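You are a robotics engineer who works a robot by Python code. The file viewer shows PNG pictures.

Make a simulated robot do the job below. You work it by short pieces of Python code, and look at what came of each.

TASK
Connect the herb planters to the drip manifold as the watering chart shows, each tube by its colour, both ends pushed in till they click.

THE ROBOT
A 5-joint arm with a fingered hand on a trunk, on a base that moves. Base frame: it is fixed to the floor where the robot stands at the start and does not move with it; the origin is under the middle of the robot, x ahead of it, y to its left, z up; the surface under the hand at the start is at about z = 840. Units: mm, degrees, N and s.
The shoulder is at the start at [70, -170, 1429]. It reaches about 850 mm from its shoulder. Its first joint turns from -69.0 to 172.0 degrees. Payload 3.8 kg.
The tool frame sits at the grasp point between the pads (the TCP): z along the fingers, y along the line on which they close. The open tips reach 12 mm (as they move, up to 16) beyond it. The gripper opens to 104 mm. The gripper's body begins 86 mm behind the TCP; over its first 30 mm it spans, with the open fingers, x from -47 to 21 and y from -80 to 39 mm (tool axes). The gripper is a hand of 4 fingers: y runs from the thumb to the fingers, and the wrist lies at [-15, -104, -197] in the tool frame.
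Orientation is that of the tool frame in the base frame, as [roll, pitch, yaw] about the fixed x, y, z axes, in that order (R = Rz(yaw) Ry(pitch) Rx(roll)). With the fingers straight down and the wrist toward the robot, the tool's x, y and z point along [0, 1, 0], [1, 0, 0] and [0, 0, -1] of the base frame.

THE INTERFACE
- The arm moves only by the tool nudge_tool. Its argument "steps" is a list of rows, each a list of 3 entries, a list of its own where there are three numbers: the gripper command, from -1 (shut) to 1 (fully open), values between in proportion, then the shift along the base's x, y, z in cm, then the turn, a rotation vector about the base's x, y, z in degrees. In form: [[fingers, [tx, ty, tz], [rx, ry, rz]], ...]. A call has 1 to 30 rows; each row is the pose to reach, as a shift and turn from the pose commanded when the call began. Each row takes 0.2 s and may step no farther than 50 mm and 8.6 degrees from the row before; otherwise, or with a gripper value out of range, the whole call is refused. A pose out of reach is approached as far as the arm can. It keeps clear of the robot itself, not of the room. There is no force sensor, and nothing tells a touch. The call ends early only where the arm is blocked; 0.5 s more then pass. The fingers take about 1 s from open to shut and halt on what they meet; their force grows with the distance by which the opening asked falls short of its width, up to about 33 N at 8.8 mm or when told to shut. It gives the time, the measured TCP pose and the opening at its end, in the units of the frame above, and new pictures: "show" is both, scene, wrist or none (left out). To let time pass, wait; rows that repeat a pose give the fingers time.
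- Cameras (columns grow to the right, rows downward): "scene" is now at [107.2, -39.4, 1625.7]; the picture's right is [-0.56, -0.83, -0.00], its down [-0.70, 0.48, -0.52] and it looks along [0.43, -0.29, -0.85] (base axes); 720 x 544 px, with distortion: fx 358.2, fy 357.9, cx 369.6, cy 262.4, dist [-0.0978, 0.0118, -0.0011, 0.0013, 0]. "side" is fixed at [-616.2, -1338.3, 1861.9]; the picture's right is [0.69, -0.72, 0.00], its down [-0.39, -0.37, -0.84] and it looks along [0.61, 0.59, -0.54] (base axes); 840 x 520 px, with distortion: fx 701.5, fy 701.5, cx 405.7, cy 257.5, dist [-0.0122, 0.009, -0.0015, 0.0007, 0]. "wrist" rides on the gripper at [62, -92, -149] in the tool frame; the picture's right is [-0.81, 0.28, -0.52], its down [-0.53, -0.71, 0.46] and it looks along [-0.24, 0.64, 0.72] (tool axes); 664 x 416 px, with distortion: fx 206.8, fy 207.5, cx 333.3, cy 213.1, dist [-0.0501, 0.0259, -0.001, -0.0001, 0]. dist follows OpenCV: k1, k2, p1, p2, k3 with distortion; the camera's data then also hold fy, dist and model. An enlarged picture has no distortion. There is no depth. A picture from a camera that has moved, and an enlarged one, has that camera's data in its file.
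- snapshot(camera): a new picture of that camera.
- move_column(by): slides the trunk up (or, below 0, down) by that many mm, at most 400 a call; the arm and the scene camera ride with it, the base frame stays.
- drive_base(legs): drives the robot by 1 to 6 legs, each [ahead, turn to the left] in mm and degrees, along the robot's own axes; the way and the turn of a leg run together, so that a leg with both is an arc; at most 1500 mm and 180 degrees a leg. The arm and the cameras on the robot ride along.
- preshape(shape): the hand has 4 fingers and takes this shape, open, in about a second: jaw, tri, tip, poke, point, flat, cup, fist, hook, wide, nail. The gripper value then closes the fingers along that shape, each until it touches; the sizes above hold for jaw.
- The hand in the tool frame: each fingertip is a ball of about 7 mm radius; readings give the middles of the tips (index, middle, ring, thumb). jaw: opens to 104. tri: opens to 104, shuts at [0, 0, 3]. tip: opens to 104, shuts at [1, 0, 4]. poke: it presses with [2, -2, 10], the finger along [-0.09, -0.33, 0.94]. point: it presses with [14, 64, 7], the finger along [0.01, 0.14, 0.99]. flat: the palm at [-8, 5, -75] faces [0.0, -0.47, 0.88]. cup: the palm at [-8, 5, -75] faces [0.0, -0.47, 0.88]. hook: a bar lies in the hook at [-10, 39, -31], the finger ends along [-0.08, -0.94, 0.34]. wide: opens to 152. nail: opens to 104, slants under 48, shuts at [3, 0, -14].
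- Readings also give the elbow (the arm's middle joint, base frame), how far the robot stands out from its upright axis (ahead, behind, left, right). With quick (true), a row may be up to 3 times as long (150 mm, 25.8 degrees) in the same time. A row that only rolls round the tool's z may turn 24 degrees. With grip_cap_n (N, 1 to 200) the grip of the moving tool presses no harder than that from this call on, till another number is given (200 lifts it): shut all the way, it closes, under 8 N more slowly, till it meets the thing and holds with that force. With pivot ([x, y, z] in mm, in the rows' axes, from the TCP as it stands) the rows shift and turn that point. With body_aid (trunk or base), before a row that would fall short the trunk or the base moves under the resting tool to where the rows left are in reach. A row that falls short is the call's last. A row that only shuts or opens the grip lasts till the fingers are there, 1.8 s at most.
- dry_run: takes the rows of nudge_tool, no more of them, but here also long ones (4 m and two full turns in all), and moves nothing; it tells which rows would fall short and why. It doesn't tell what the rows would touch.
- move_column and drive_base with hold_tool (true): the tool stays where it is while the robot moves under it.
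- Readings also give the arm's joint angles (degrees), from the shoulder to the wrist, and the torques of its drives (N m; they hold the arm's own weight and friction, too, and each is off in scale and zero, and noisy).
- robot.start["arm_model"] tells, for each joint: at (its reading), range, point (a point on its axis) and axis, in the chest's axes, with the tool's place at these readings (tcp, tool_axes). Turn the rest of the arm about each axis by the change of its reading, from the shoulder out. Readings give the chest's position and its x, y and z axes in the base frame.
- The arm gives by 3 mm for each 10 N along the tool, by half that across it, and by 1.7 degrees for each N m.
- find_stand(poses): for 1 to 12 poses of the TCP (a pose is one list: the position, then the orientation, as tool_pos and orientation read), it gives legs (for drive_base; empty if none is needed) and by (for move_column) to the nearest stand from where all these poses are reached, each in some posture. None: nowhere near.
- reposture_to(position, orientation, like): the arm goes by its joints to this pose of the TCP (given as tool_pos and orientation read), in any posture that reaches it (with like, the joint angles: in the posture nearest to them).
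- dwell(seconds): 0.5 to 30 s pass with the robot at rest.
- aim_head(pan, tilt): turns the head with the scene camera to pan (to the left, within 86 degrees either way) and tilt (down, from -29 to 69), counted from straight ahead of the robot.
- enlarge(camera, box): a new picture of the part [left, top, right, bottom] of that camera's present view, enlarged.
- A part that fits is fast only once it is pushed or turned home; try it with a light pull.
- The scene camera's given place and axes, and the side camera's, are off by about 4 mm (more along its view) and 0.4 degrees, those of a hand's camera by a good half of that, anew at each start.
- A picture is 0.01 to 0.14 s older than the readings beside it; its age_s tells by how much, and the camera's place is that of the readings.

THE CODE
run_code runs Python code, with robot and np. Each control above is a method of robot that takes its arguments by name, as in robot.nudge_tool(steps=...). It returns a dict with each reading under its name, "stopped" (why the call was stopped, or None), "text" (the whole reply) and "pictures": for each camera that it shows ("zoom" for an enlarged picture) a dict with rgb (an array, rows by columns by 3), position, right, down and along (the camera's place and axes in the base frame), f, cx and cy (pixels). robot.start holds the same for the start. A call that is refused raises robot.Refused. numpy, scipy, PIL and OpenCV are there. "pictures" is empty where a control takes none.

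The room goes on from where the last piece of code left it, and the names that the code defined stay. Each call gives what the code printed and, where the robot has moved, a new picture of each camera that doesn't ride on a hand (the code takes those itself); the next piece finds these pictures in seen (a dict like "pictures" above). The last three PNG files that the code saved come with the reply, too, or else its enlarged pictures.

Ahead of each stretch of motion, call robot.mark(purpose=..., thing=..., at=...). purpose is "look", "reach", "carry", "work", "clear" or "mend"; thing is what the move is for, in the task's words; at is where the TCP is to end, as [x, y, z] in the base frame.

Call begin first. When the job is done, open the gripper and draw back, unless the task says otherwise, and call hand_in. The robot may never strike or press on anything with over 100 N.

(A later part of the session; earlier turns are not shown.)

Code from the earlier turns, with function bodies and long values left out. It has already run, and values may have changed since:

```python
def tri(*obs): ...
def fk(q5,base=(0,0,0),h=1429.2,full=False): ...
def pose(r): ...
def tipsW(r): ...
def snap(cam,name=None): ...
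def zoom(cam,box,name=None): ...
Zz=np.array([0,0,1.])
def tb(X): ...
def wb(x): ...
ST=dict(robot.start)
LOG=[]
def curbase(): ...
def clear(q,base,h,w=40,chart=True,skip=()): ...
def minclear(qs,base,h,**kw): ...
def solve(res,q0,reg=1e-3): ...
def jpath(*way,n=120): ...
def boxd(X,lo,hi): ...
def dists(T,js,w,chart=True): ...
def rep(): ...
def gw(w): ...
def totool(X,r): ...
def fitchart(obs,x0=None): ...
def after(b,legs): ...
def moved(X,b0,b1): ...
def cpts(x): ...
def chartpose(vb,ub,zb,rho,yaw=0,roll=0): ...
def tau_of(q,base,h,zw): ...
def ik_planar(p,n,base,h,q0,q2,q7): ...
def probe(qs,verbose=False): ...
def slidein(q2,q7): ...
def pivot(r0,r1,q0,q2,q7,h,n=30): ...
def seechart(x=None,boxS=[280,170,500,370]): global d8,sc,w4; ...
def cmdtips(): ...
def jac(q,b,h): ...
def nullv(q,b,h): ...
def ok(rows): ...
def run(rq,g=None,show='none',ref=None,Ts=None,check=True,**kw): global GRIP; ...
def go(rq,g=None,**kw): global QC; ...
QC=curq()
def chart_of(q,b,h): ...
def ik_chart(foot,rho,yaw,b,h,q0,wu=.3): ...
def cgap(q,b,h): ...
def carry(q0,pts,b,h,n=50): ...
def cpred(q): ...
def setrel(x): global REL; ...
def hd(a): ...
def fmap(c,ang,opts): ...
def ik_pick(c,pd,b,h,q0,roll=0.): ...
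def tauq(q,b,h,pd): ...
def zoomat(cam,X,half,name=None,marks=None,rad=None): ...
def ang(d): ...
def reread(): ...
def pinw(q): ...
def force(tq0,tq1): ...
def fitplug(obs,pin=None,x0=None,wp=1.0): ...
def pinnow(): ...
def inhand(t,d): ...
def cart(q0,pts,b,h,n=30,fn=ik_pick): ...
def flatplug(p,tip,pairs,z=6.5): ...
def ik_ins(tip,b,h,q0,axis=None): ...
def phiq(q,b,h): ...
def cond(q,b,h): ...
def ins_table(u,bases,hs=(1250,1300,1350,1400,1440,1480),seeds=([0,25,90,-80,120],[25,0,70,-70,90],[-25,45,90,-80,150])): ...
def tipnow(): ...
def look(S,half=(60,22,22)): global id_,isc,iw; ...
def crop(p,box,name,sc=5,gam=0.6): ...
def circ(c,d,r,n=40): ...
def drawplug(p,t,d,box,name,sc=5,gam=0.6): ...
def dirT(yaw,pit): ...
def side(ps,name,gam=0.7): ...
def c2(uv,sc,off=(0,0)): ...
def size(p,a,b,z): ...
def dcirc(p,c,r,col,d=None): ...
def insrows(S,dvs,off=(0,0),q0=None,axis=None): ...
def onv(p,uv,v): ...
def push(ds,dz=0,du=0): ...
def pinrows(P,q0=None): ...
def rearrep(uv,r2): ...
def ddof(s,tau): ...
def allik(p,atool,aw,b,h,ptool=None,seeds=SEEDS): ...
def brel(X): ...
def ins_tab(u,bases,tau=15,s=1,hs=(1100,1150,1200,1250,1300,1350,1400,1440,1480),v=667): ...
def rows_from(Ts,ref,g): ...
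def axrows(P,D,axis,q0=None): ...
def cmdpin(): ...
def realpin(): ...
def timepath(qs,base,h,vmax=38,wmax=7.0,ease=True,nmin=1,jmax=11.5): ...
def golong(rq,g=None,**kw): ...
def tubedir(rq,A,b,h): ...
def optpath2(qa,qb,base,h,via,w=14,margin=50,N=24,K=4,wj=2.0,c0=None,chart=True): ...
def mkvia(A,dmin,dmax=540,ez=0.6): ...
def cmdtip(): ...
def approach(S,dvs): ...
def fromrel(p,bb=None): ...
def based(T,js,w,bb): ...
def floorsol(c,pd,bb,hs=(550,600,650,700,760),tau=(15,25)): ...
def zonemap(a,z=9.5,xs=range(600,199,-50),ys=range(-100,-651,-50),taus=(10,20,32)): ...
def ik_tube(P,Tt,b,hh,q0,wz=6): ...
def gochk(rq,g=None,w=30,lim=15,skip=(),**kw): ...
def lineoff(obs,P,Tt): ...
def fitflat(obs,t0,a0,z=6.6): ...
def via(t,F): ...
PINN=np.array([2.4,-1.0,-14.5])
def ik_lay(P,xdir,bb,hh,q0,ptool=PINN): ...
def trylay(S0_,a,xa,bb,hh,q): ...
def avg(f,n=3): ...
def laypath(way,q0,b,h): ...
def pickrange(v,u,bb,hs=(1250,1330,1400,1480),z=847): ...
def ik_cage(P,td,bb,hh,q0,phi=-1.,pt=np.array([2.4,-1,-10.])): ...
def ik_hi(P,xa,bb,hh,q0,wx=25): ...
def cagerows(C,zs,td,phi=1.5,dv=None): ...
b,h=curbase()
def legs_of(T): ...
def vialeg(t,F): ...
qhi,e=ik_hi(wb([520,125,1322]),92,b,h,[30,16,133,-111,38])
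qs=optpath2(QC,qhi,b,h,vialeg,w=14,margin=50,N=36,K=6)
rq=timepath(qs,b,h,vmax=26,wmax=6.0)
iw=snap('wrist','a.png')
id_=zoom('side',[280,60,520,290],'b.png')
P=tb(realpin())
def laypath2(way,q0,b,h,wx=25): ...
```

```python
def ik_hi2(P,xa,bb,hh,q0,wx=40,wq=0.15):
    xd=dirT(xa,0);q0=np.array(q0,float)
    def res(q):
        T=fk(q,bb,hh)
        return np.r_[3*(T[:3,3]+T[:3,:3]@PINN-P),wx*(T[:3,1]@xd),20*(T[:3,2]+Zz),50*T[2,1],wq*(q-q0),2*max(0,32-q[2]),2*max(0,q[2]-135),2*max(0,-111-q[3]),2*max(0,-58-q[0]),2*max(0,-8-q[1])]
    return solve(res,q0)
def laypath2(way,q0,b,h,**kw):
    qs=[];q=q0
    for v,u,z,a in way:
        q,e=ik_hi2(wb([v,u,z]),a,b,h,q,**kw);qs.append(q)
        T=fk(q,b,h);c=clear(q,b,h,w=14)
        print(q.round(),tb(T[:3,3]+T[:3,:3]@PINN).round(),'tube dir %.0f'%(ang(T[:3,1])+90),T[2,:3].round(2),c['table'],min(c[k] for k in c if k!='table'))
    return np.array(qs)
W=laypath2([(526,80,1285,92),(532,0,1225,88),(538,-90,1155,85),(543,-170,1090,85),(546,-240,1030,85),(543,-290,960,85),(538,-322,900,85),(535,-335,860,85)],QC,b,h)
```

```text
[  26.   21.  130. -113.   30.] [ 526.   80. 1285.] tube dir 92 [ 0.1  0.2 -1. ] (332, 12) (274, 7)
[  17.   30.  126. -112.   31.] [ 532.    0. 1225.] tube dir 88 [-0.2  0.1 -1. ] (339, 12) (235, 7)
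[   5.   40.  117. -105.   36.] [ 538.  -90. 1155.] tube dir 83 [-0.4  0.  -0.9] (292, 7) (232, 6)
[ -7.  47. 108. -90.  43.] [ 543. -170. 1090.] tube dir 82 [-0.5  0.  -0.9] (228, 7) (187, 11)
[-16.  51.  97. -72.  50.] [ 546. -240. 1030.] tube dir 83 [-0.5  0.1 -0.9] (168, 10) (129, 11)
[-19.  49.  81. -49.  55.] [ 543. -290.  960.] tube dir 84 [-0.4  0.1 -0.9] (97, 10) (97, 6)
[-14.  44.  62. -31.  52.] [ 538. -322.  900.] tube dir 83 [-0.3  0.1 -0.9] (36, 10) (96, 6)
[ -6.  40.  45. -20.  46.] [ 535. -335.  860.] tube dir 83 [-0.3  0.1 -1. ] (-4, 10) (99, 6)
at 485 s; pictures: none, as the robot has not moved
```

```python
robot.mark(purpose='mend',thing='orange tube: lay it wholly on the table',at=wb([535,-335,846]).round().tolist())
rq=timepath(jpath(QC,*W[:5]),b,h,vmax=22,wmax=6);print(len(rq))
gochk(rq,w=14)
iw=snap('wrist','a.png');id_=zoom('side',[320,190,560,400],'b.png');isc=zoom('scene',[280,190,580,330],'c.png')
```

```text
24
t 490.9 tcp(tab) [ 544.  -251.1 1018.6] w 0.0 q [-16.5  51.1  97.  -72.   49.4] base(tab) [-55.1  34.6] th 33.01 h 1483.3 | fk err [-0.   0.2  0.3] [-0.2  0.2  0.1]
  q-QC [-0.5  0.2  0.4 -0.3 -0.6] lag(tab) [-2.6 -1.6  0.5]
at 492 s; pictures: scene, side, a.png, b.png, c.png
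```

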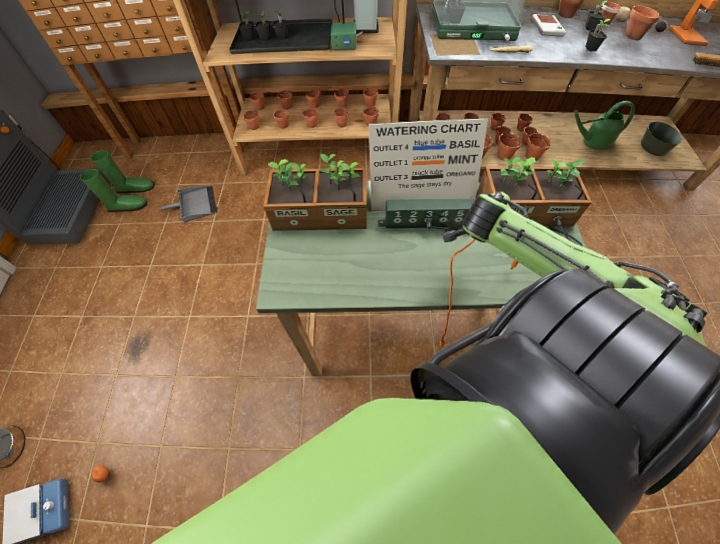

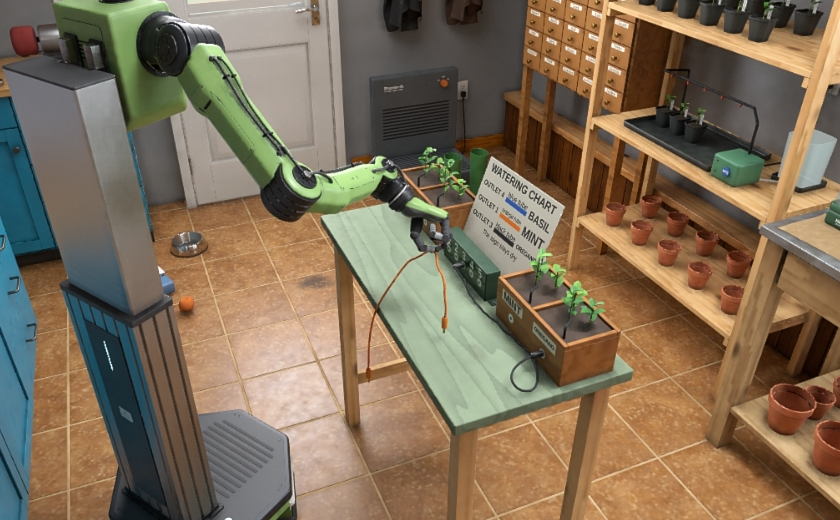

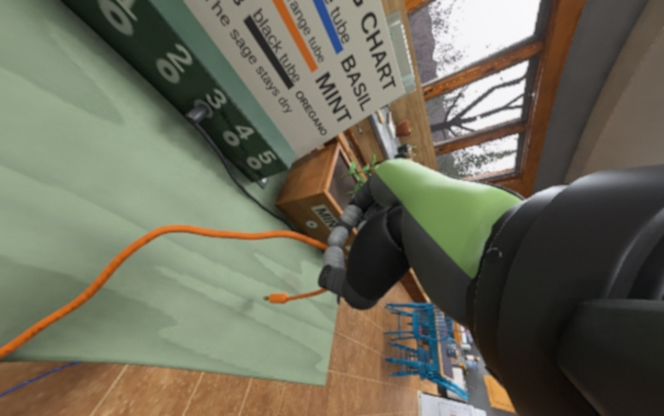

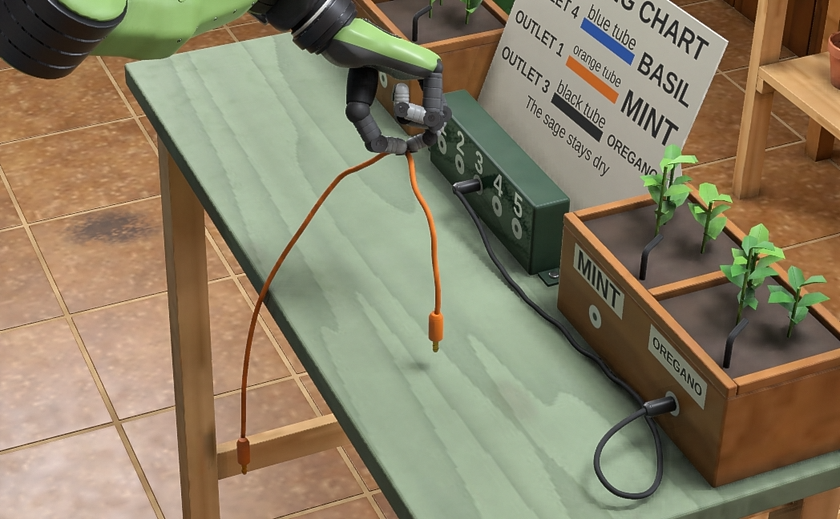

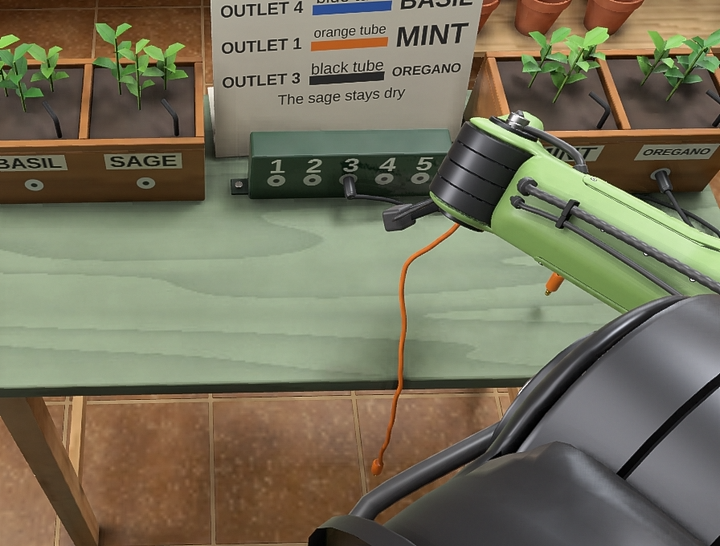

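```python
for i,l in enumerate(LOG):
    if l.get('shape') in('tip','nail') and l['time_s']<360:
        T=pose(l);tw=tipsW(l)
        print(i,l['time_s'],l['shape'],'w',l['width'],'tcp',tb(T[:3,3]).round().tolist(),'Rz',T[2,:3].round(2).tolist(),'tips z',tw[[0,3],2].round(1).tolist(),'tool',np.array(l['fingertips'])[[0,3]].tolist())
```

```text
tool [[1.2, 10.4, 4.3], [0.5, -12.6, 3.1]]
61 155.4 tip w 6.8 tcp [212.0, -407.0, 569.0] Rz [0.3, 0.0, -0.95] tips z [565.0, 565.9] tool [[1.2, 10.4, 4.3], [0.5, -12.6, 3.1]]
62 160.8 tip w 6.8 tcp [213.0, -407.0, 889.0] Rz [0.3, 0.0, -0.95] tips z [884.9, 885.8] tool [[1.2, 10.4, 4.3], [0.5, -12.6, 3.1]]
63 167.4 tip w 6.8 tcp [388.0, -341.0, 890.0] Rz [0.31, 0.0, -0.95] tips z [886.2, 887.1] tool [[1.2, 10.4, 4.3], [0.5, -12.6, 3.1]]
64 175.0 tip w 7.7 tcp [625.0, -126.0, 886.0] Rz [0.17, -0.32, -0.93] tips z [878.9, 887.4] tool [[1.2, 10.4, 4.3], [0.5, -12.6, 3.1]]
65 191.7 tip w 7.8 tcp [649.0, -123.0, 885.0] Rz [0.14, -0.34, -0.93] tips z [877.7, 886.6] tool [[1.2, 10.4, 4.3], [0.5, -12.6, 3.1]]
66 195.1 tip w 5.4 tcp [660.0, -123.0, 886.0] Rz [0.14, -0.34, -0.93] tips z [877.5, 887.4] tool [[1.0, 11.4, 5.2], [-0.8, -10.0, 2.2]]
67 197.2 tip w 5.2 tcp [671.0, -123.0, 885.0] Rz [0.14, -0.35, -0.93] tips z [876.3, 886.1] tool [[1.0, 11.4, 5.2], [-1.4, -10.9, 2.7]]
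68 199.6 tip w 27.5 tcp [663.0, -122.0, 882.0] Rz [0.15, -0.35, -0.93] tips z [871.7, 887.5] tool [[0.3, 19.4, 3.7], [-0.9, -20.2, 1.3]]
69 201.7 tip w 5.6 tcp [662.0, -119.0, 879.0] Rz [0.14, -0.35, -0.93] tips z [872.0, 881.0] tool [[1.4, 8.5, 4.5], [0.6, -11.4, 2.1]]
70 202.9 tip w 5.3 tcp [666.0, -121.0, 878.0] Rz [0.14, -0.36, -0.92] tips z [870.5, 880.1] tool [[1.2, 9.1, 4.7], [-2.5, -11.7, 1.8]]
71 203.8 tip w 4.4 tcp [672.0, -119.0, 879.0] Rz [0.13, -0.36, -0.92] tips z [871.4, 880.6] tool [[1.2, 9.1, 4.7], [-2.1, -10.3, 1.9]]
72 205.5 tip w 5.1 tcp [668.0, -119.0, 879.0] Rz [0.15, -0.36, -0.92] tips z [871.3, 881.3] tool [[1.2, 9.1, 4.7], [2.1, -10.3, 1.5]]
73 207.5 tip w 28.0 tcp [654.0, -132.0, 913.0] Rz [0.15, -0.32, -0.94] tips z [903.4, 916.2] tool [[-0.3, 20.5, 3.4], [0.3, -19.7, 3.4]]
74 213.2 tip w 43.6 tcp [311.0, -185.0, 875.0] Rz [-0.91, -0.01, -0.42] tips z [873.0, 873.6] tool [[0.1, 28.6, 4.1], [0.4, -30.4, 2.9]]
75 218.1 tip w 43.6 tcp [311.0, -185.0, 480.0] Rz [-0.91, -0.01, -0.42] tips z [477.5, 478.1] tool [[0.1, 28.6, 4.1], [0.4, -30.4, 2.9]]
76 219.8 tip w 26.7 tcp [383.0, -184.0, 474.0] Rz [-0.91, 0.0, -0.41] tips z [472.2, 472.8] tool [[-0.2, 21.2, 4.1], [-0.7, -20.7, 3.2]]
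77 221.3 tip w 11.8 tcp [383.0, -184.0, 474.0] Rz [-0.91, 0.0, -0.41] tips z [471.5, 473.3] tool [[1.0, 8.9, 2.9], [-0.7, -14.1, 2.0]]
78 224.7 tip w 10.7 tcp [380.0, -184.0, 718.0] Rz [-0.91, 0.0, -0.41] tips z [715.0, 718.2] tool [[2.0, 9.0, 3.9], [-0.7, -14.1, 2.0]]
79 228.5 tip w 10.7 tcp [449.0, -480.0, 904.0] Rz [0.52, 0.12, -0.85] tips z [903.1, 900.6] tool [[2.0, 9.0, 3.9], [-0.7, -14.1, 2.0]]
80 232.1 tip w 10.7 tcp [617.0, -504.0, 881.0] Rz [0.39, 0.28, -0.88] tips z [880.9, 875.0] tool [[2.0, 9.0, 3.9], [-0.7, -14.1, 2.0]]
81 233.3 tip w 10.7 tcp [642.0, -505.0, 882.0] Rz [0.42, 0.23, -0.88] tips z [881.4, 876.8] tool [[2.0, 9.0, 3.9], [-0.7, -14.1, 2.0]]
82 234.8 tip w 10.6 tcp [655.0, -505.0, 884.0] Rz [0.41, 0.2, -0.89] tips z [883.5, 879.0] tool [[2.0, 9.0, 3.9], [-0.8, -13.8, 2.5]]
83 236.4 tip w 8.1 tcp [665.0, -503.0, 884.0] Rz [0.41, 0.16, -0.9] tips z [883.1, 879.5] tool [[2.0, 9.0, 3.9], [-2.2, -12.4, 2.1]]
84 237.5 tip w 8.0 tcp [662.0, -504.0, 883.0] Rz [0.42, 0.19, -0.89] tips z [882.5, 879.1] tool [[2.0, 9.0, 3.9], [0.5, -11.7, 2.6]]
85 239.9 tip w 27.3 tcp [625.0, -490.0, 944.0] Rz [0.41, 0.36, -0.84] tips z [948.3, 933.2] tool [[0.4, 21.7, 3.8], [-0.7, -21.3, 2.8]]
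86 241.9 tip w 27.3 tcp [413.0, -567.0, 944.0] Rz [0.41, 0.36, -0.84] tips z [948.8, 933.8] tool [[0.4, 21.7, 3.8], [-0.7, -21.3, 2.8]]
87 246.3 tip w 29.4 tcp [265.0, 84.0, 708.0] Rz [-0.5, -0.41, -0.76] tips z [695.7, 715.4] tool [[0.1, 21.4, 4.3], [-0.4, -22.4, 2.3]]
88 251.8 tip w 29.4 tcp [263.0, 85.0, 310.0] Rz [-0.5, -0.41, -0.76] tips z [298.3, 318.0] tool [[0.1, 21.4, 4.3], [-0.4, -22.4, 2.3]]
89 254.9 tip w 29.4 tcp [264.0, 84.0, 98.0] Rz [-0.5, -0.41, -0.76] tips z [85.8, 105.5] tool [[0.1, 21.4, 4.3], [-0.4, -22.4, 2.3]]
90 256.3 tip w 22.5 tcp [245.0, 118.0, 50.0] Rz [-0.39, -0.48, -0.79] tips z [37.8, 56.8] tool [[-0.1, 18.7, 3.8], [-0.2, -19.3, 2.8]]
91 257.9 tip w 0.2 tcp [246.0, 119.0, 51.0] Rz [-0.39, -0.48, -0.79] tips z [43.1, 52.1] tool [[1.8, 7.5, 4.7], [0.0, -8.7, 4.0]]
92 262.5 tip w 0.2 tcp [357.0, -343.0, 215.0] Rz [0.26, 0.14, -0.96] tips z [213.2, 210.6] tool [[6.9, 4.8, 4.6], [5.2, -9.5, 4.9]]
93 271.3 tip w 26.1 tcp [385.0, -306.0, 53.0] Rz [0.29, -0.02, -0.96] tips z [49.4, 51.0] tool [[-0.5, 20.8, 3.2], [0.1, -21.9, 2.5]]
94 273.0 tip w 26.1 tcp [436.0, -411.0, 125.0] Rz [0.34, 0.09, -0.94] tips z [124.0, 121.0] tool [[-0.5, 20.8, 3.2], [0.1, -21.9, 2.5]]
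95 274.6 tip w 26.1 tcp [437.0, -411.0, 41.0] Rz [0.34, 0.09, -0.94] tips z [39.7, 36.7] tool [[-0.5, 20.8, 3.2], [0.1, -21.9, 2.5]]
96 275.8 tip w 24.4 tcp [440.0, -403.0, 14.0] Rz [0.34, 0.02, -0.94] tips z [11.0, 9.9] tool [[-0.5, 20.8, 3.2], [-1.5, -20.7, 3.0]]
97 277.1 tip w 14.8 tcp [440.0, -400.0, 12.0] Rz [0.34, 0.02, -0.94] tips z [10.7, 9.7] tool [[2.2, 7.7, 2.8], [-0.6, -15.2, 2.3]]
98 279.1 tip w 7.3 tcp [439.0, -402.0, 51.0] Rz [0.34, 0.06, -0.94] tips z [47.8, 46.9] tool [[1.2, 9.7, 4.3], [0.0, -14.7, 3.2]]
99 284.2 tip w 0.2 tcp [439.0, -401.0, 450.0] Rz [0.34, 0.06, -0.94] tips z [446.3, 445.0] tool [[1.4, 3.8, 4.2], [-0.8, -5.7, 4.1]]
100 287.1 tip w 0.2 tcp [308.0, -225.0, 546.0] Rz [0.35, -0.26, -0.9] tips z [541.7, 544.0] tool [[1.4, 3.8, 4.2], [-2.3, -7.9, 3.6]]
101 292.2 tip w 0.2 tcp [309.0, -226.0, 943.0] Rz [0.35, -0.26, -0.9] tips z [938.9, 941.0] tool [[2.1, 3.2, 4.5], [-2.3, -7.9, 3.6]]
102 302.7 tip w 0.2 tcp [308.0, -224.0, 556.0] Rz [0.35, -0.26, -0.9] tips z [552.8, 553.7] tool [[2.0, 1.9, 4.0], [-2.4, -9.0, 4.5]]
103 304.3 tip w 0.2 tcp [429.0, -206.0, 555.0] Rz [0.35, -0.26, -0.9] tips z [551.7, 552.6] tool [[2.0, 1.9, 4.0], [-2.4, -9.0, 4.5]]
104 307.0 tip w 24.2 tcp [535.0, -404.0, 435.0] Rz [0.26, 0.04, -0.97] tips z [432.1, 431.2] tool [[0.3, 19.2, 4.1], [-0.1, -19.8, 3.3]]
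105 312.1 tip w 24.3 tcp [535.0, -406.0, 39.0] Rz [0.25, 0.04, -0.97] tips z [35.5, 34.5] tool [[0.3, 19.2, 4.1], [-0.1, -19.8, 3.3]]
106 313.3 tip w 20.6 tcp [541.0, -399.0, 13.0] Rz [0.2, -0.0, -0.98] tips z [9.2, 10.7] tool [[-0.4, 18.3, 4.0], [0.3, -18.5, 2.8]]
107 315.0 tip w 9.8 tcp [542.0, -399.0, 13.0] Rz [0.2, -0.01, -0.98] tips z [10.6, 9.5] tool [[0.8, 8.7, 2.5], [-2.0, -14.3, 3.1]]
108 317.1 tip w 7.9 tcp [512.0, -412.0, 83.0] Rz [0.2, 0.11, -0.97] tips z [79.8, 78.0] tool [[1.5, 11.1, 4.5], [-0.2, -12.8, 3.4]]
109 319.4 tip w 8.2 tcp [349.0, -312.0, 153.0] Rz [0.2, 0.06, -0.98] tips z [150.0, 149.7] tool [[1.5, 11.1, 4.5], [-0.7, -12.6, 2.8]]
110 324.5 tip w 0.1 tcp [348.0, -312.0, 548.0] Rz [0.2, 0.06, -0.98] tips z [543.9, 544.8] tool [[1.6, 4.1, 4.9], [-1.6, -6.0, 2.7]]
111 332.1 nail w 95.7 tcp [348.0, -312.0, 549.0] Rz [0.2, 0.06, -0.98] tips z [547.8, 542.8] tool [[-0.1, 52.4, 4.1], [-0.3, -57.1, 2.3]]
112 334.7 nail w 25.8 tcp [586.0, -259.0, 421.0] Rz [0.26, -0.02, -0.97] tips z [434.5, 437.9] tool [[2.8, 17.7, -13.5], [2.1, -21.6, -16.4]]
113 339.9 nail w 25.3 tcp [586.0, -259.0, 25.0] Rz [0.26, -0.02, -0.97] tips z [39.3, 41.5] tool [[2.9, 20.0, -14.3], [3.5, -20.7, -15.6]]
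114 341.1 nail w 25.3 tcp [588.0, -252.0, -5.0] Rz [0.25, -0.06, -0.97] tips z [8.0, 11.7] tool [[2.9, 20.0, -14.3], [3.5, -20.7, -15.6]]
115 342.6 nail w 10.4 tcp [591.0, -253.0, -7.0] Rz [0.27, -0.05, -0.96] tips z [6.4, 9.1] tool [[2.9, 10.2, -13.9], [3.5, -13.7, -15.4]]
116 344.2 nail w 9.2 tcp [592.0, -253.0, 43.0] Rz [0.27, -0.01, -0.96] tips z [56.7, 58.2] tool [[3.1, 10.9, -13.6], [2.2, -14.5, -15.1]]
117 346.9 nail w 8.4 tcp [344.0, -302.0, 150.0] Rz [0.21, 0.04, -0.98] tips z [164.1, 165.1] tool [[3.9, 10.5, -13.4], [3.0, -13.5, -15.6]]
118 352.4 nail w 6.5 tcp [345.0, -303.0, 544.0] Rz [0.2, 0.04, -0.98] tips z [557.8, 559.1] tool [[4.6, 8.6, -12.6], [2.7, -12.9, -15.2]]
119 358.0 nail w 0.0 tcp [344.0, -301.0, 940.0] Rz [0.2, 0.04, -0.98] tips z [954.4, 955.0] tool [[3.8, 4.2, -13.8], [2.2, -6.8, -15.3]]
at 492 s; pictures: none, as the robot has not moved
```

```python
for i,l in enumerate(LOG[:62]):
    if l.get('shape') in('tip','nail'):
        T=pose(l);tw=tipsW(l)
        print(i,l['time_s'],l['shape'],'w',l['width'],'tcp',tb(T[:3,3]).round().tolist(),'Rz',T[2,:3].round(2).tolist(),'tips z',tw[[0,3],2].round(1).tolist(),'tool',np.array(l['fingertips'])[[0,3]].tolist(),np.round(l['joint torques'][:2],1))
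```

```text
34 99.6 tip w 92.5 tcp [599.0, -149.0, 1137.0] Rz [-0.09, -0.17, -0.98] tips z [1125.4, 1145.2] tool [[0.3, 59.1, 1.1], [-0.7, -60.1, 2.0]] [17.4  0.4]
35 108.5 tip w 41.2 tcp [21.0, -470.0, 863.0] Rz [0.2, 0.0, -0.98] tips z [860.0, 860.0] tool [[-0.8, 27.0, 3.2], [-0.1, -28.3, 3.1]] [-0.2  9.2]
36 110.0 tip w 41.2 tcp [162.0, -391.0, 863.0] Rz [0.19, 0.0, -0.98] tips z [859.9, 860.0] tool [[-0.8, 27.0, 3.2], [-0.1, -28.3, 3.1]] [-0.7 10.3]
37 115.2 tip w 41.2 tcp [161.0, -390.0, 464.0] Rz [0.19, 0.0, -0.98] tips z [460.5, 460.6] tool [[-0.8, 27.0, 3.2], [-0.1, -28.3, 3.1]] [-0.8 10.3]
38 120.3 tip w 41.2 tcp [161.0, -392.0, 63.0] Rz [0.19, 0.0, -0.98] tips z [60.2, 60.3] tool [[-0.8, 27.0, 3.2], [-0.1, -28.3, 3.1]] [-0.4 10. ]
39 121.1 tip w 29.4 tcp [160.0, -390.0, 62.0] Rz [0.14, 0.0, -0.99] tips z [58.9, 59.7] tool [[1.2, 16.9, 2.8], [1.2, -16.8, 1.9]] [-1.1 10.1]
40 122.3 tip w 34.6 tcp [160.0, -388.0, 11.0] Rz [0.14, 0.0, -0.99] tips z [7.2, 8.8] tool [[0.1, 25.0, 4.3], [-0.9, -23.8, 2.5]] [-1.3  4.6]
41 123.2 tip w 22.9 tcp [163.0, -380.0, 11.0] Rz [0.14, -0.01, -0.99] tips z [12.3, 10.6] tool [[4.9, 3.9, -0.4], [-1.0, -15.7, 0.8]] [-4.8  6.5]
42 124.7 tip w 0.1 tcp [159.0, -389.0, 65.0] Rz [0.13, 0.0, -0.99] tips z [61.1, 61.3] tool [[0.9, 8.0, 4.0], [0.5, -5.5, 3.7]] [-0.5 10.5]
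43 125.6 nail w 96.2 tcp [159.0, -389.0, 65.0] Rz [0.13, 0.0, -0.99] tips z [61.7, 62.6] tool [[0.1, 54.8, 3.4], [-0.1, -56.7, 2.3]] [-0.7 10. ]
44 127.0 nail w 38.8 tcp [148.0, -387.0, 60.0] Rz [0.0, -0.0, -1.0] tips z [74.6, 75.4] tool [[2.2, 25.1, -14.3], [1.9, -21.5, -15.1]] [-0.6  9.2]
45 128.4 nail w 23.8 tcp [151.0, -385.0, 101.0] Rz [0.16, -0.03, -0.99] tips z [114.4, 116.7] tool [[2.5, 18.9, -13.9], [1.9, -20.4, -15.0]] [-1.9  9.2]
46 130.1 nail w 23.8 tcp [149.0, -386.0, -2.0] Rz [0.16, -0.03, -0.99] tips z [11.1, 13.4] tool [[2.5, 18.9, -13.9], [1.9, -20.4, -15.0]] [-1.5  8.8]
47 131.1 nail w 25.0 tcp [150.0, -385.0, -4.0] Rz [0.14, -0.02, -0.99] tips z [9.9, 11.8] tool [[2.5, 18.9, -13.9], [1.7, -18.9, -15.1]] [-1.6  8. ]
48 133.0 nail w 9.0 tcp [150.0, -385.0, -7.0] Rz [0.14, -0.03, -0.99] tips z [7.7, 10.2] tool [[4.0, 8.0, -14.2], [3.4, -14.1, -16.2]] [-2.   9.9]
49 135.3 nail w 5.3 tcp [213.0, -409.0, -4.0] Rz [0.31, 0.0, -0.95] tips z [8.5, 10.5] tool [[3.7, 9.0, -12.3], [2.1, -13.8, -14.9]] [ 0.5 10.1]
50 136.8 nail w 30.2 tcp [213.0, -408.0, -4.0] Rz [0.31, -0.0, -0.95] tips z [9.6, 10.8] tool [[1.4, 21.6, -14.1], [2.2, -23.7, -15.0]] [ 0.6 11.2]
51 138.0 nail w 30.1 tcp [213.0, -408.0, 51.0] Rz [0.31, 0.0, -0.95] tips z [64.6, 65.6] tool [[1.4, 21.6, -14.1], [2.2, -23.7, -15.0]] [ 0.4 11.6]
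52 138.9 tip w 91.4 tcp [213.0, -409.0, 51.0] Rz [0.31, 0.0, -0.95] tips z [48.7, 49.6] tool [[0.6, 56.8, 2.7], [1.8, -58.6, 1.7]] [ 0.2 11.2]
53 140.3 tip w 35.9 tcp [212.0, -408.0, 58.0] Rz [0.28, 0.0, -0.96] tips z [54.1, 54.6] tool [[0.2, 25.2, 3.9], [-0.6, -25.0, 3.0]] [ 0.1 10.5]
54 141.5 tip w 28.2 tcp [213.0, -408.0, 18.0] Rz [0.28, 0.0, -0.96] tips z [14.4, 15.7] tool [[0.2, 20.9, 4.2], [-0.2, -22.2, 2.8]] [ 0.3 10.6]
55 142.0 tip w 28.2 tcp [214.0, -406.0, 14.0] Rz [0.27, -0.0, -0.96] tips z [9.7, 11.0] tool [[0.2, 20.9, 4.2], [-0.2, -22.2, 2.8]] [ 0.2 10.9]
56 143.7 tip w 7.9 tcp [214.0, -406.0, 14.0] Rz [0.27, -0.0, -0.96] tips z [11.0, 11.8] tool [[1.0, 10.2, 3.5], [0.8, -11.5, 2.6]] [-0.3 10.6]
57 145.3 tip w 19.9 tcp [214.0, -406.0, 13.0] Rz [0.26, 0.0, -0.97] tips z [8.8, 10.2] tool [[0.5, 16.8, 4.1], [0.2, -18.0, 2.5]] [-1.2  7.2]
58 146.0 tip w 5.2 tcp [211.0, -408.0, 14.0] Rz [0.26, 0.01, -0.97] tips z [8.2, 10.4] tool [[1.0, 12.9, 6.1], [-0.1, -11.8, 3.4]] [-0.8  6.9]
59 147.9 tip w 8.2 tcp [212.0, -406.0, 31.0] Rz [0.3, -0.0, -0.95] tips z [27.0, 27.9] tool [[1.2, 10.4, 4.3], [0.5, -12.6, 3.1]] [-0.4 11.5]
60 150.7 tip w 6.0 tcp [212.0, -405.0, 230.0] Rz [0.3, 0.0, -0.95] tips z [226.5, 227.4] tool [[1.2, 10.4, 4.3], [0.5, -12.6, 3.1]] [-0.6 11.6]
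61 155.4 tip w 6.8 tcp [212.0, -407.0, 569.0] Rz [0.3, 0.0, -0.95] tips z [565.0, 565.9] tool [[1.2, 10.4, 4.3], [0.5, -12.6, 3.1]] [ 0.1 10.5]
at 492 s; pictures: none, as the robot has not moved
```

```python
id_=zoom('side',[350,240,470,390],'b.png');isc=zoom('scene',[420,225,530,355],'c.png');iw=snap('wrist','a.png')
print(id_['rgb'].shape,isc['rgb'].shape)
```

```text
(519, 840, 3) (546, 720, 3)
at 496 s; pictures: b.png, c.png, a.png
```

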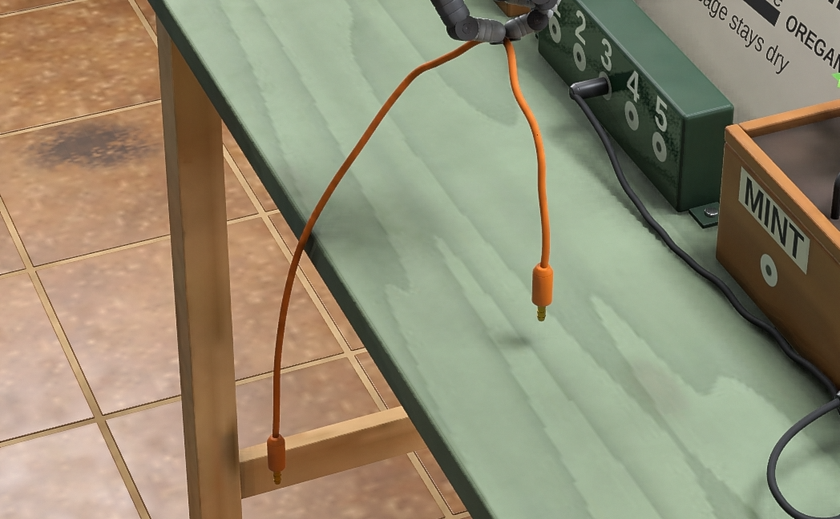

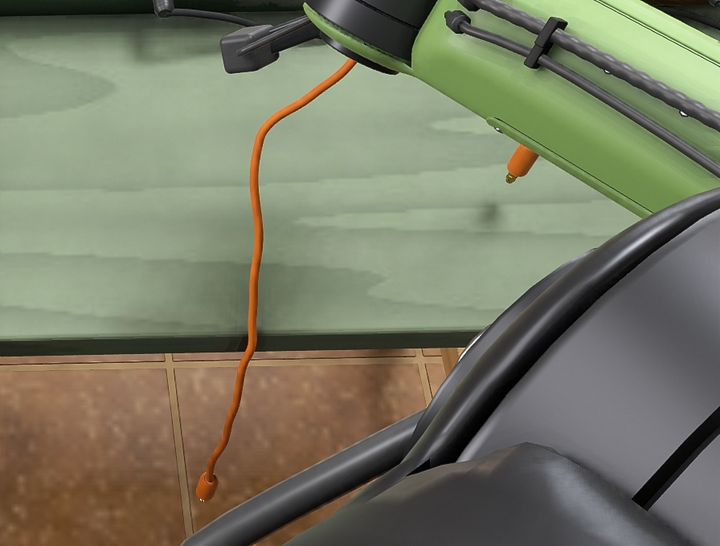

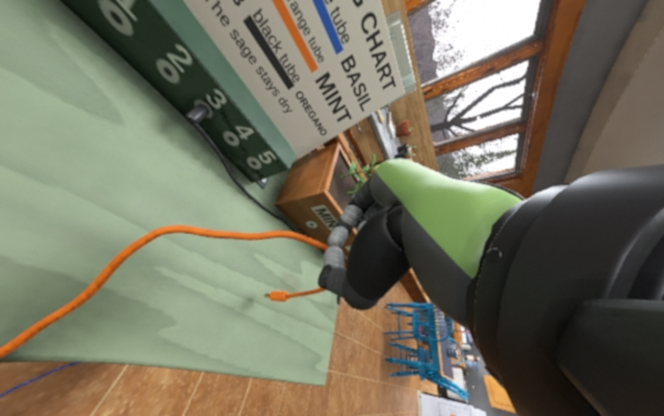

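```python
def curve3d(pa,A,pb,B):
    B=np.array(B,float);s=np.r_[0,np.cumsum(np.linalg.norm(np.diff(B,axis=0),axis=1))];t=np.linspace(0,s[-1],200)
    Bd=np.c_[np.interp(t,s,B[:,0]),np.interp(t,s,B[:,1])];out=[]
    for a in A:
        r=[tri((pa,a),(pb,tuple(x))) for x in Bd];i=int(np.argmin([x[1][0] for x in r]));out.append(tb(r[i][0]))
    return np.array(out)
C3=curve3d(isc,[(352,63),(310,95),(268,123),(257,160),(255,200),(259,240),(253,300),(250,345),(232,415),(211,472),(203,500)],id_,[(480,40),(450,57),(420,68),(400,90),(360,145),(320,205),(298,255),(283,320),(277,380),(276,436),(277,484)])
d=np.diff(C3,axis=0);n=np.linalg.norm(d,axis=1);dn=d/n[:,None]
for i,c in enumerate(C3):print(c.round(),'' if i==len(d) else 'len %.0f yaw %.0f pitch %.0f'%(n[i],np.degrees(np.arctan2(d[i,1],d[i,0])),np.degrees(np.arcsin(dn[i,2]))),'' if i in(0,len(d)) else 'bend %.0f'%np.degrees(np.arccos(dn[i]@dn[i-1])))
print('P',tb(realpin()).round(),'R tip',tb(tri((isc,(510,181)),(id_,(541,319)))[0]).round())
```

```text
[ 533. -199.  993.] len 30 yaw 112 pitch -41 
[ 524. -177.  973.] len 29 yaw 108 pitch -38 bend 4
[ 517. -156.  955.] len 24 yaw 161 pitch -52 bend 39
[ 503. -151.  936.] len 26 yaw -179 pitch -51 bend 13
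[ 487. -151.  916.] len 26 yaw -169 pitch -46 bend 8
[ 469. -155.  897.] len 41 yaw 179 pitch -55 bend 12
[ 446. -154.  864.] len 34 yaw -175 pitch -61 bend 7
[ 429. -156.  834.] len 74 yaw 178 pitch -75 bend 14
[ 410. -155.  762.] len 89 yaw -180 pitch -85 bend 10
[ 402. -155.  673.] len 54 yaw -133 pitch -86 bend 4
[ 400. -158.  619.]  
P [ 544. -242. 1030.] R tip [ 529. -334.  860.]
at 496 s; pictures: none, as the robot has not moved
```

```python
b,h=curbase()
def vialeg2(t,F):
    r=[]
    for T,js in F:
        P,Fp,Rp=legs_of(T);r+=[4*max(0,min(Fp[0]-425,864-Fp[2],Fp[2]-740)),4*max(0,min(Rp[0]-405,856-Rp[2])),150*max(0,T[2,2]+0.72),150*max(0,abs(T[2,1])-0.5)]
    return np.array(r)
qhi,e=ik_hi2(wb([575,115,1322]),54,b,h,[32,20,120,-111,70],wq=0.01);T=fk(qhi,b,h);print(qhi.round(),ang(T[:3,1])+90,T[2,:3].round(2))
qmid,e=ik_hi2(wb([452,120,1300]),112,b,h,[23,6,140,-111,5],wq=0.01);T=fk(qmid,b,h);print(qmid.round(),tb(T[:3,3]),ang(T[:3,1])+90,T[2,:3].round(2))
qs=optpath2(QC,qhi,b,h,vialeg2,w=14,margin=50,N=40,K=7)
print(minclear(qs,b,h,w=14)['table'])
for q in qs[::8].tolist()+[qs[-1].tolist()]:
    T=fk(q,b,h);P,Fp,Rp=legs_of(T)
    print(np.round(q),'P',P.round(),'F',Fp.round(),'R',Rp.round(),'x %.0f'%(ang(T[:3,1])+90),T[2,:3].round(2))
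W=laypath2([(575,75,1280,50),(575,5,1220,50),(575,-70,1155,50),(578,-150,1090,50),(580,-215,1030,52),(590,-260,960,55),(597,-290,900,58),(600,-300,858,60)],qhi,b,h)
```

```text
[  34.   19.  120. -112.   68.] 61.581786247541615 [ 0.5 -0.  -0.8]
[  22.   10.  143. -114.    6.] [ 459.1  119.7 1285.6] 116.28469396397604 [-0.1  0.3 -1. ]
(168, 10)
[-16.  51.  97. -72.  50.] P [ 546. -240. 1030.] F [ 557. -171.  575.] R [ 532. -328.  855.] x 83 [-0.5  0.1 -0.9]
[-12.  49.  99. -75.  50.] P [ 555. -208. 1043.] F [ 569. -139.  588.] R [ 539. -295.  868.] x 81 [-0.4  0.1 -0.9]
[-11.  46.  99. -76.  52.] P [ 554. -190. 1039.] F [ 568. -121.  584.] R [ 534. -277.  864.] x 79 [-0.4  0.1 -0.9]
[ -9.  44. 100. -76.  53.] P [ 552. -172. 1036.] F [ 569. -104.  581.] R [ 531. -258.  861.] x 78 [-0.3  0.1 -0.9]
[ -6.  42. 102. -79.  54.] P [ 561. -140. 1054.] F [580. -72. 599.] R [ 538. -226.  879.] x 76 [-0.2  0.1 -1. ]
[ -2.  40. 104. -82.  54.] P [ 569. -109. 1069.] F [589. -42. 614.] R [ 544. -195.  894.] x 74 [-0.2  0.1 -1. ]
[ -0.  37. 102. -81.  56.] P [ 567.  -91. 1058.] F [588. -24. 603.] R [ 539. -175.  883.] x 72 [-0.1  0.1 -1. ]
[  1.  34. 102. -81.  57.] P [ 566.  -71. 1053.] F [590.  -5. 598.] R [ 537. -155.  878.] x 71 [-0.1  0.1 -1. ]
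[  5.  32. 104. -84.  58.] P [ 578.  -39. 1081.] F [602.  26. 626.] R [ 547. -123.  906.] x 70 [ 0.   0.1 -1. ]
[  9.  30. 104. -85.  59.] P [ 585.  -10. 1097.] F [610.  56. 642.] R [553. -93. 922.] x 68 [ 0.1  0.  -1. ]
[  9.  26.  99. -82.  61.] P [ 578.    7. 1064.] F [606.  72. 609.] R [543. -74. 889.] x 67 [ 0.1 -0.  -1. ]
[ 11.  23.  96. -81.  63.] P [ 584.   31. 1057.] F [614.  94. 602.] R [546. -50. 882.] x 65 [ 0.2 -0.1 -1. ]
[ 22.  23. 103. -88.  63.] P [ 625.   75. 1181.] F [654. 139. 726.] R [ 589.   -7. 1006.] x 65 [ 0.4  0.  -0.9]
[  37.   24.  116. -102.   62.] P [ 622.   95. 1357.] F [646. 161. 902.] R [ 592.   12. 1182.] x 64 [ 0.5  0.2 -0.8]
[  41.   22.  123. -111.   64.] P [ 592.  101. 1400.] F [617. 166. 945.] R [ 559.   18. 1225.] x 63 [ 0.6  0.1 -0.8]
[  34.   19.  120. -112.   68.] P [ 575.  115. 1322.] F [609. 176. 867.] R [ 532.   37. 1147.] x 62 [ 0.5 -0.  -0.8]
[  28.   23.  120. -112.   71.] [ 575.   75. 1280.] tube dir 57 [ 0.4 -0.  -0.9] (339, 12) (244, 7)
[  20.   30.  116. -111.   71.] [ 575.    5. 1220.] tube dir 53 [ 0.2  0.  -1. ] (341, 12) (205, 7)
[  15.   36.  107. -110.   68.] [ 575.  -70. 1155.] tube dir 50 [-0.  0. -1.] (290, 10) (207, 7)
[   8.   40.   96. -100.   66.] [ 578. -150. 1090.] tube dir 49 [-0.2  0.  -1. ] (226, 10) (169, 7)
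[  3.  42.  84. -87.  65.] [ 580. -215. 1030.] tube dir 50 [-0.3  0.1 -1. ] (166, 10) (111, 6)
[  2.  41.  67. -65.  65.] [ 590. -260.  960.] tube dir 54 [-0.2  0.1 -1. ] (96, 10) (58, 6)
[  7.  39.  45. -43.  62.] [ 597. -290.  900.] tube dir 57 [-0.1  0.  -1. ] (36, 10) (40, 6)
[ 12.  37.  24. -15.  65.] [ 597. -298.  862.] tube dir 58 [ 0.1  0.1 -1. ] (-4, 10) (44, 6)
at 496 s; pictures: none, as the robot has not moved
```

```python
Wl=laypath2([(505,-140,1080,82),(458,-25,1155,90),(440,65,1230,106),(452,118,1298,114),(490,130,1340,102),(545,122,1342,76)],QC,b,h,wq=0.05)
qs=jpath(QC,*Wl,qhi)
for q in qs[::10].tolist()+[qs[-1].tolist()]:
    T=fk(q,b,h);P,Fp,Rp=legs_of(T)
    print(np.round(q),'P',P.round(),'F',Fp.round(),'R',Rp.round(),'x %.0f'%(ang(T[:3,1])+90),T[2,:3].round(2))
rq=timepath(qs,b,h,vmax=24,wmax=6.0);print(len(rq))
```

```text
[-13.  45. 116. -90.  52.] [ 505. -140. 1080.] tube dir 80 [-0.3  0.1 -0.9] (217, 10) (207, 7)
[  -2.   32.  134. -107.   40.] [ 458.  -25. 1155.] tube dir 89 [-0.2  0.  -1. ] (291, 10) (257, 6)
[  11.   17.  142. -114.   15.] [ 441.   65. 1229.] tube dir 108 [-0.1  0.1 -1. ] (329, 12) (296, 7)
[  22.   10.  143. -114.    4.] [ 453.  119. 1297.] tube dir 118 [-0.1  0.2 -1. ] (326, 12) (332, 7)
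[  30.   12.  138. -114.   23.] [ 490.  130. 1340.] tube dir 101 [ 0.1  0.3 -0.9] (334, 12) (341, 7)
[  33.   17.  128. -113.   52.] [ 545.  122. 1342.] tube dir 75 [ 0.4  0.1 -0.9] (343, 12) (314, 7)
[-16.  51.  97. -72.  50.] P [ 546. -240. 1030.] F [ 557. -171.  575.] R [ 532. -328.  855.] x 83 [-0.5  0.1 -0.9]
[-15.  48. 108. -82.  52.] P [ 524. -184. 1057.] F [ 537. -115.  602.] R [ 508. -272.  882.] x 81 [-0.4  0.1 -0.9]
[-12.  44. 118. -92.  52.] P [ 501. -131. 1085.] F [514. -62. 630.] R [ 484. -218.  910.] x 80 [-0.3  0.1 -0.9]
[  -8.   38.  127. -101.   47.] P [ 476.  -74. 1120.] F [485.  -5. 665.] R [ 465. -163.  945.] x 83 [-0.2  0.  -1. ]
[  -2.   32.  134. -107.   39.] P [ 458.  -24. 1156.] F [460.  46. 701.] R [ 455. -113.  981.] x 89 [-0.2  0.  -1. ]
[   4.   25.  139. -112.   29.] P [ 444.   18. 1187.] F [436.  87. 732.] R [ 455.  -71. 1012.] x 97 [-0.1  0.  -1. ]
[  10.   18.  142. -114.   17.] P [ 440.   59. 1223.] F [420. 126. 768.] R [ 465.  -26. 1048.] x 107 [-0.1  0.1 -1. ]
[  20.   11.  143. -114.    6.] P [ 449.  111. 1281.] F [418. 174. 826.] R [ 487.   31. 1106.] x 117 [-0.1  0.2 -1. ]
[  27.   11.  141. -114.   12.] P [ 472.  127. 1326.] F [447. 192. 871.] R [ 504.   44. 1151.] x 111 [ 0.   0.3 -0.9]
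[  31.   13.  137. -114.   28.] P [ 499.  130. 1342.] F [486. 199. 887.] R [ 514.   43. 1167.] x 97 [ 0.2  0.3 -0.9]
[  33.   16.  132. -113.   42.] P [ 526.  126. 1346.] F [527. 196. 891.] R [ 523.   37. 1171.] x 84 [ 0.3  0.2 -0.9]
[  34.   18.  126. -112.   56.] P [ 552.  121. 1338.] F [570. 188. 883.] R [ 529.   35. 1163.] x 72 [ 0.5  0.1 -0.9]
[  34.   19.  120. -112.   68.] P [ 575.  115. 1322.] F [609. 176. 867.] R [ 532.   37. 1147.] x 62 [ 0.5 -0.  -0.8]
33
at 496 s; pictures: none, as the robot has not moved
```

```python
Wl=laypath2([(505,-140,1080,82),(460,-25,1152,90),(448,68,1222,107),(460,124,1292,116),(497,134,1338,104),(548,124,1340,78)],QC,b,h,wq=0.05)
Wl[:,3]=np.maximum(Wl[:,3],-112);Wl[:,2]=np.minimum(Wl[:,2],141)
qs=jpath(QC,*Wl,qhi)
for q in qs[50::8].tolist():
    T=fk(q,b,h);P,Fp,Rp=legs_of(T);print(np.round(q),'P',P.round(),'F',Fp.round())
rq=timepath(qs,b,h,vmax=24,wmax=6.0);print(len(rq))
robot.mark(purpose='mend',thing='orange tube: lift its long leg back over the table',at=wb([575,115,1310]).round().tolist())
gochk(rq,w=14)
iw=snap('wrist','a.png');id_=zoom('side',[280,60,520,290],'b.png')
```

```text
[-13.  45. 116. -90.  52.] [ 505. -140. 1080.] tube dir 80 [-0.3  0.1 -0.9] (217, 10) (207, 7)
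[  -2.   32.  133. -106.   40.] [ 460.  -25. 1152.] tube dir 89 [-0.2  0.  -1. ] (288, 10) (254, 6)
[  12.   17.  139. -113.   15.] [ 448.   68. 1222.] tube dir 108 [-0.1  0.1 -1. ] (328, 12) (285, 7)
[  23.    9.  140. -114.    4.] [ 461.  124. 1292.] tube dir 118 [-0.1  0.2 -1. ] (327, 12) (322, 7)
[  31.   12.  136. -114.   21.] [ 497.  134. 1338.] tube dir 103 [ 0.1  0.3 -0.9] (336, 12) (336, 7)
[  34.   17.  126. -113.   49.] [ 548.  124. 1340.] tube dir 77 [ 0.4  0.1 -0.9] (345, 12) (311, 7)
[   4.   25.  137. -110.   28.] P [ 451.   21. 1183.] F [442.  91. 728.]
[  10.   19.  139. -112.   18.] P [ 450.   57. 1211.] F [432. 124. 756.]
[  17.   13.  140. -112.    9.] P [ 456.   99. 1252.] F [429. 163. 797.]
[  24.    9.  140. -112.    4.] P [ 468.  129. 1303.] F [436. 192. 848.]
[  30.   11.  137. -112.   15.] P [ 491.  136. 1336.] F [468. 203. 881.]
[  32.   13.  134. -112.   27.] P [ 511.  136. 1346.] F [498. 205. 891.]
[  34.   15.  130. -112.   38.] P [ 532.  131. 1348.] F [530. 201. 893.]
[  34.   17.  126. -112.   49.] P [ 550.  125. 1341.] F [561. 194. 886.]
[  34.   18.  123. -112.   61.] P [ 566.  119. 1331.] F [591. 184. 876.]
34
t 500.6 tcp(tab) [ 452.2   65.2 1210.3] w 0.0 q [  11.6   17.2  139.7 -112.6   14.8] base(tab) [-55.2  36. ] th 33.00 h 1485.0 | fk err [0.2 1.  0.5] [-0.1 -0.  -0.1]
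  q-QC [ 0.2 -0.3  0.5 -0.6 -0.9] lag(tab) [-2.3  0.5  1.9]
t 504.6 tcp(tab) [ 577.   120.2 1309.3] w 0.0 q [  33.9   18.7  120.8 -112.    67.4] base(tab) [-55.1  35.5] th 33.01 h 1485.0 | fk err [-0.7  0.1  1.6] [-0.1 -0.   0. ]
  q-QC [ 0.  -0.   0.4 -0.4 -0.7] lag(tab) [-2.  -0.3  0.9]
at 505 s; pictures: scene, side, a.png, b.png
```

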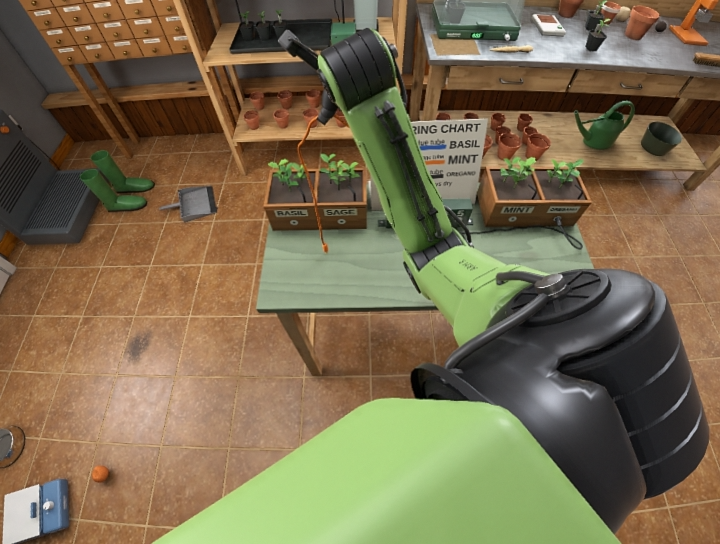

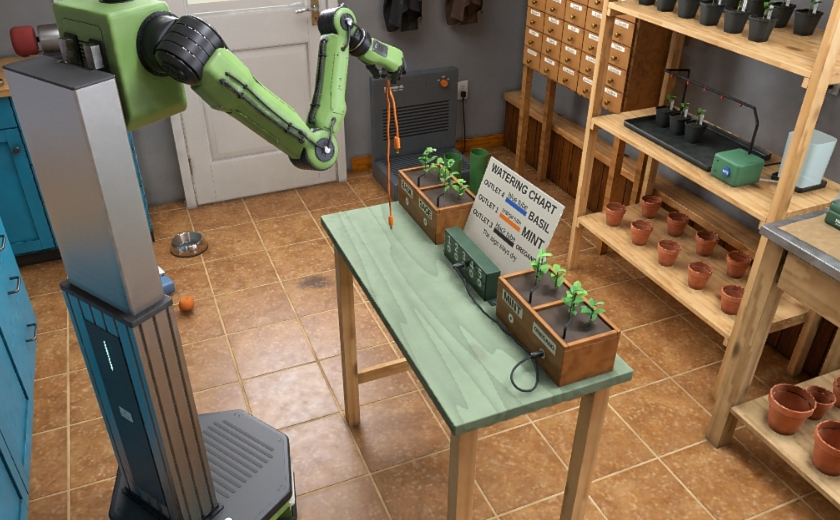

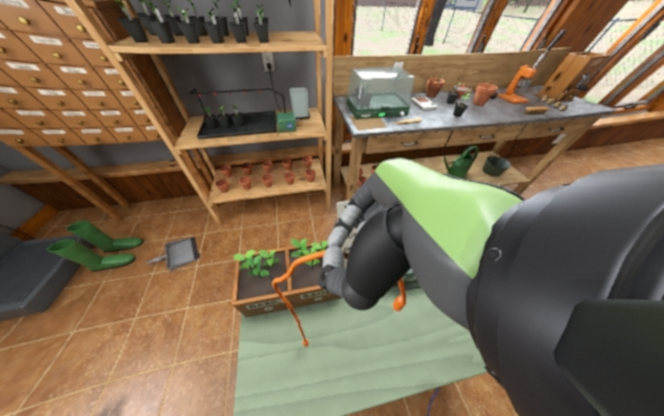

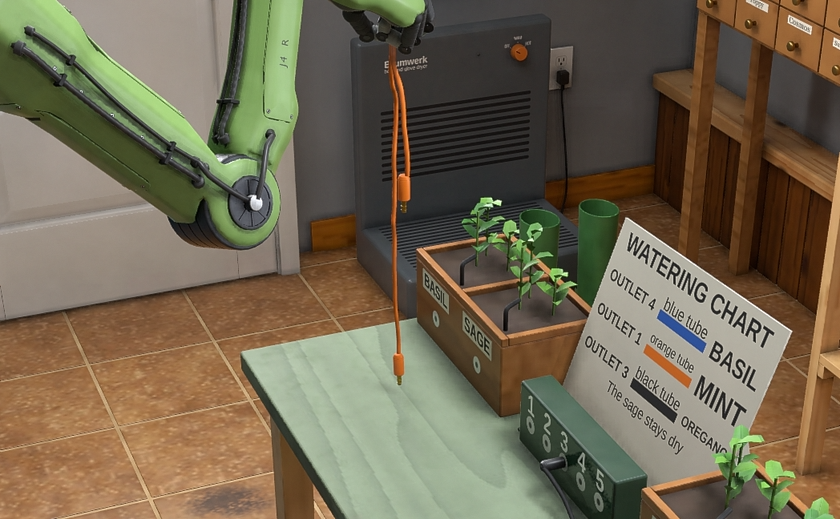

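```python
robot.mark(purpose='mend',thing='orange tube: lay it wholly on the table',at=wb([598,-298,846]).round().tolist())
rq=timepath(jpath(QC,*W[:3]),b,h,vmax=18,wmax=5);print(len(rq))
gochk(rq,w=14)
id_=zoom('side',[300,130,520,320],'b.png');isc=zoom('scene',[270,150,490,315],'c.png')
```

```text
16
t 509.2 tcp(tab) [ 572.5  -72.5 1141.1] w 0.0 q [  14.3   35.8  107.5 -109.7   66.9] base(tab) [-55.2  35.5] th 33.01 h 1485.0 | fk err [-0.2  0.4  1.6] [0. 0. 0.]
  q-QC [-0.2  0.1  0.4 -0.2 -0.7] lag(tab) [-1.7 -0.4  0.4]
at 510 s; pictures: scene, side, b.png, c.png
```

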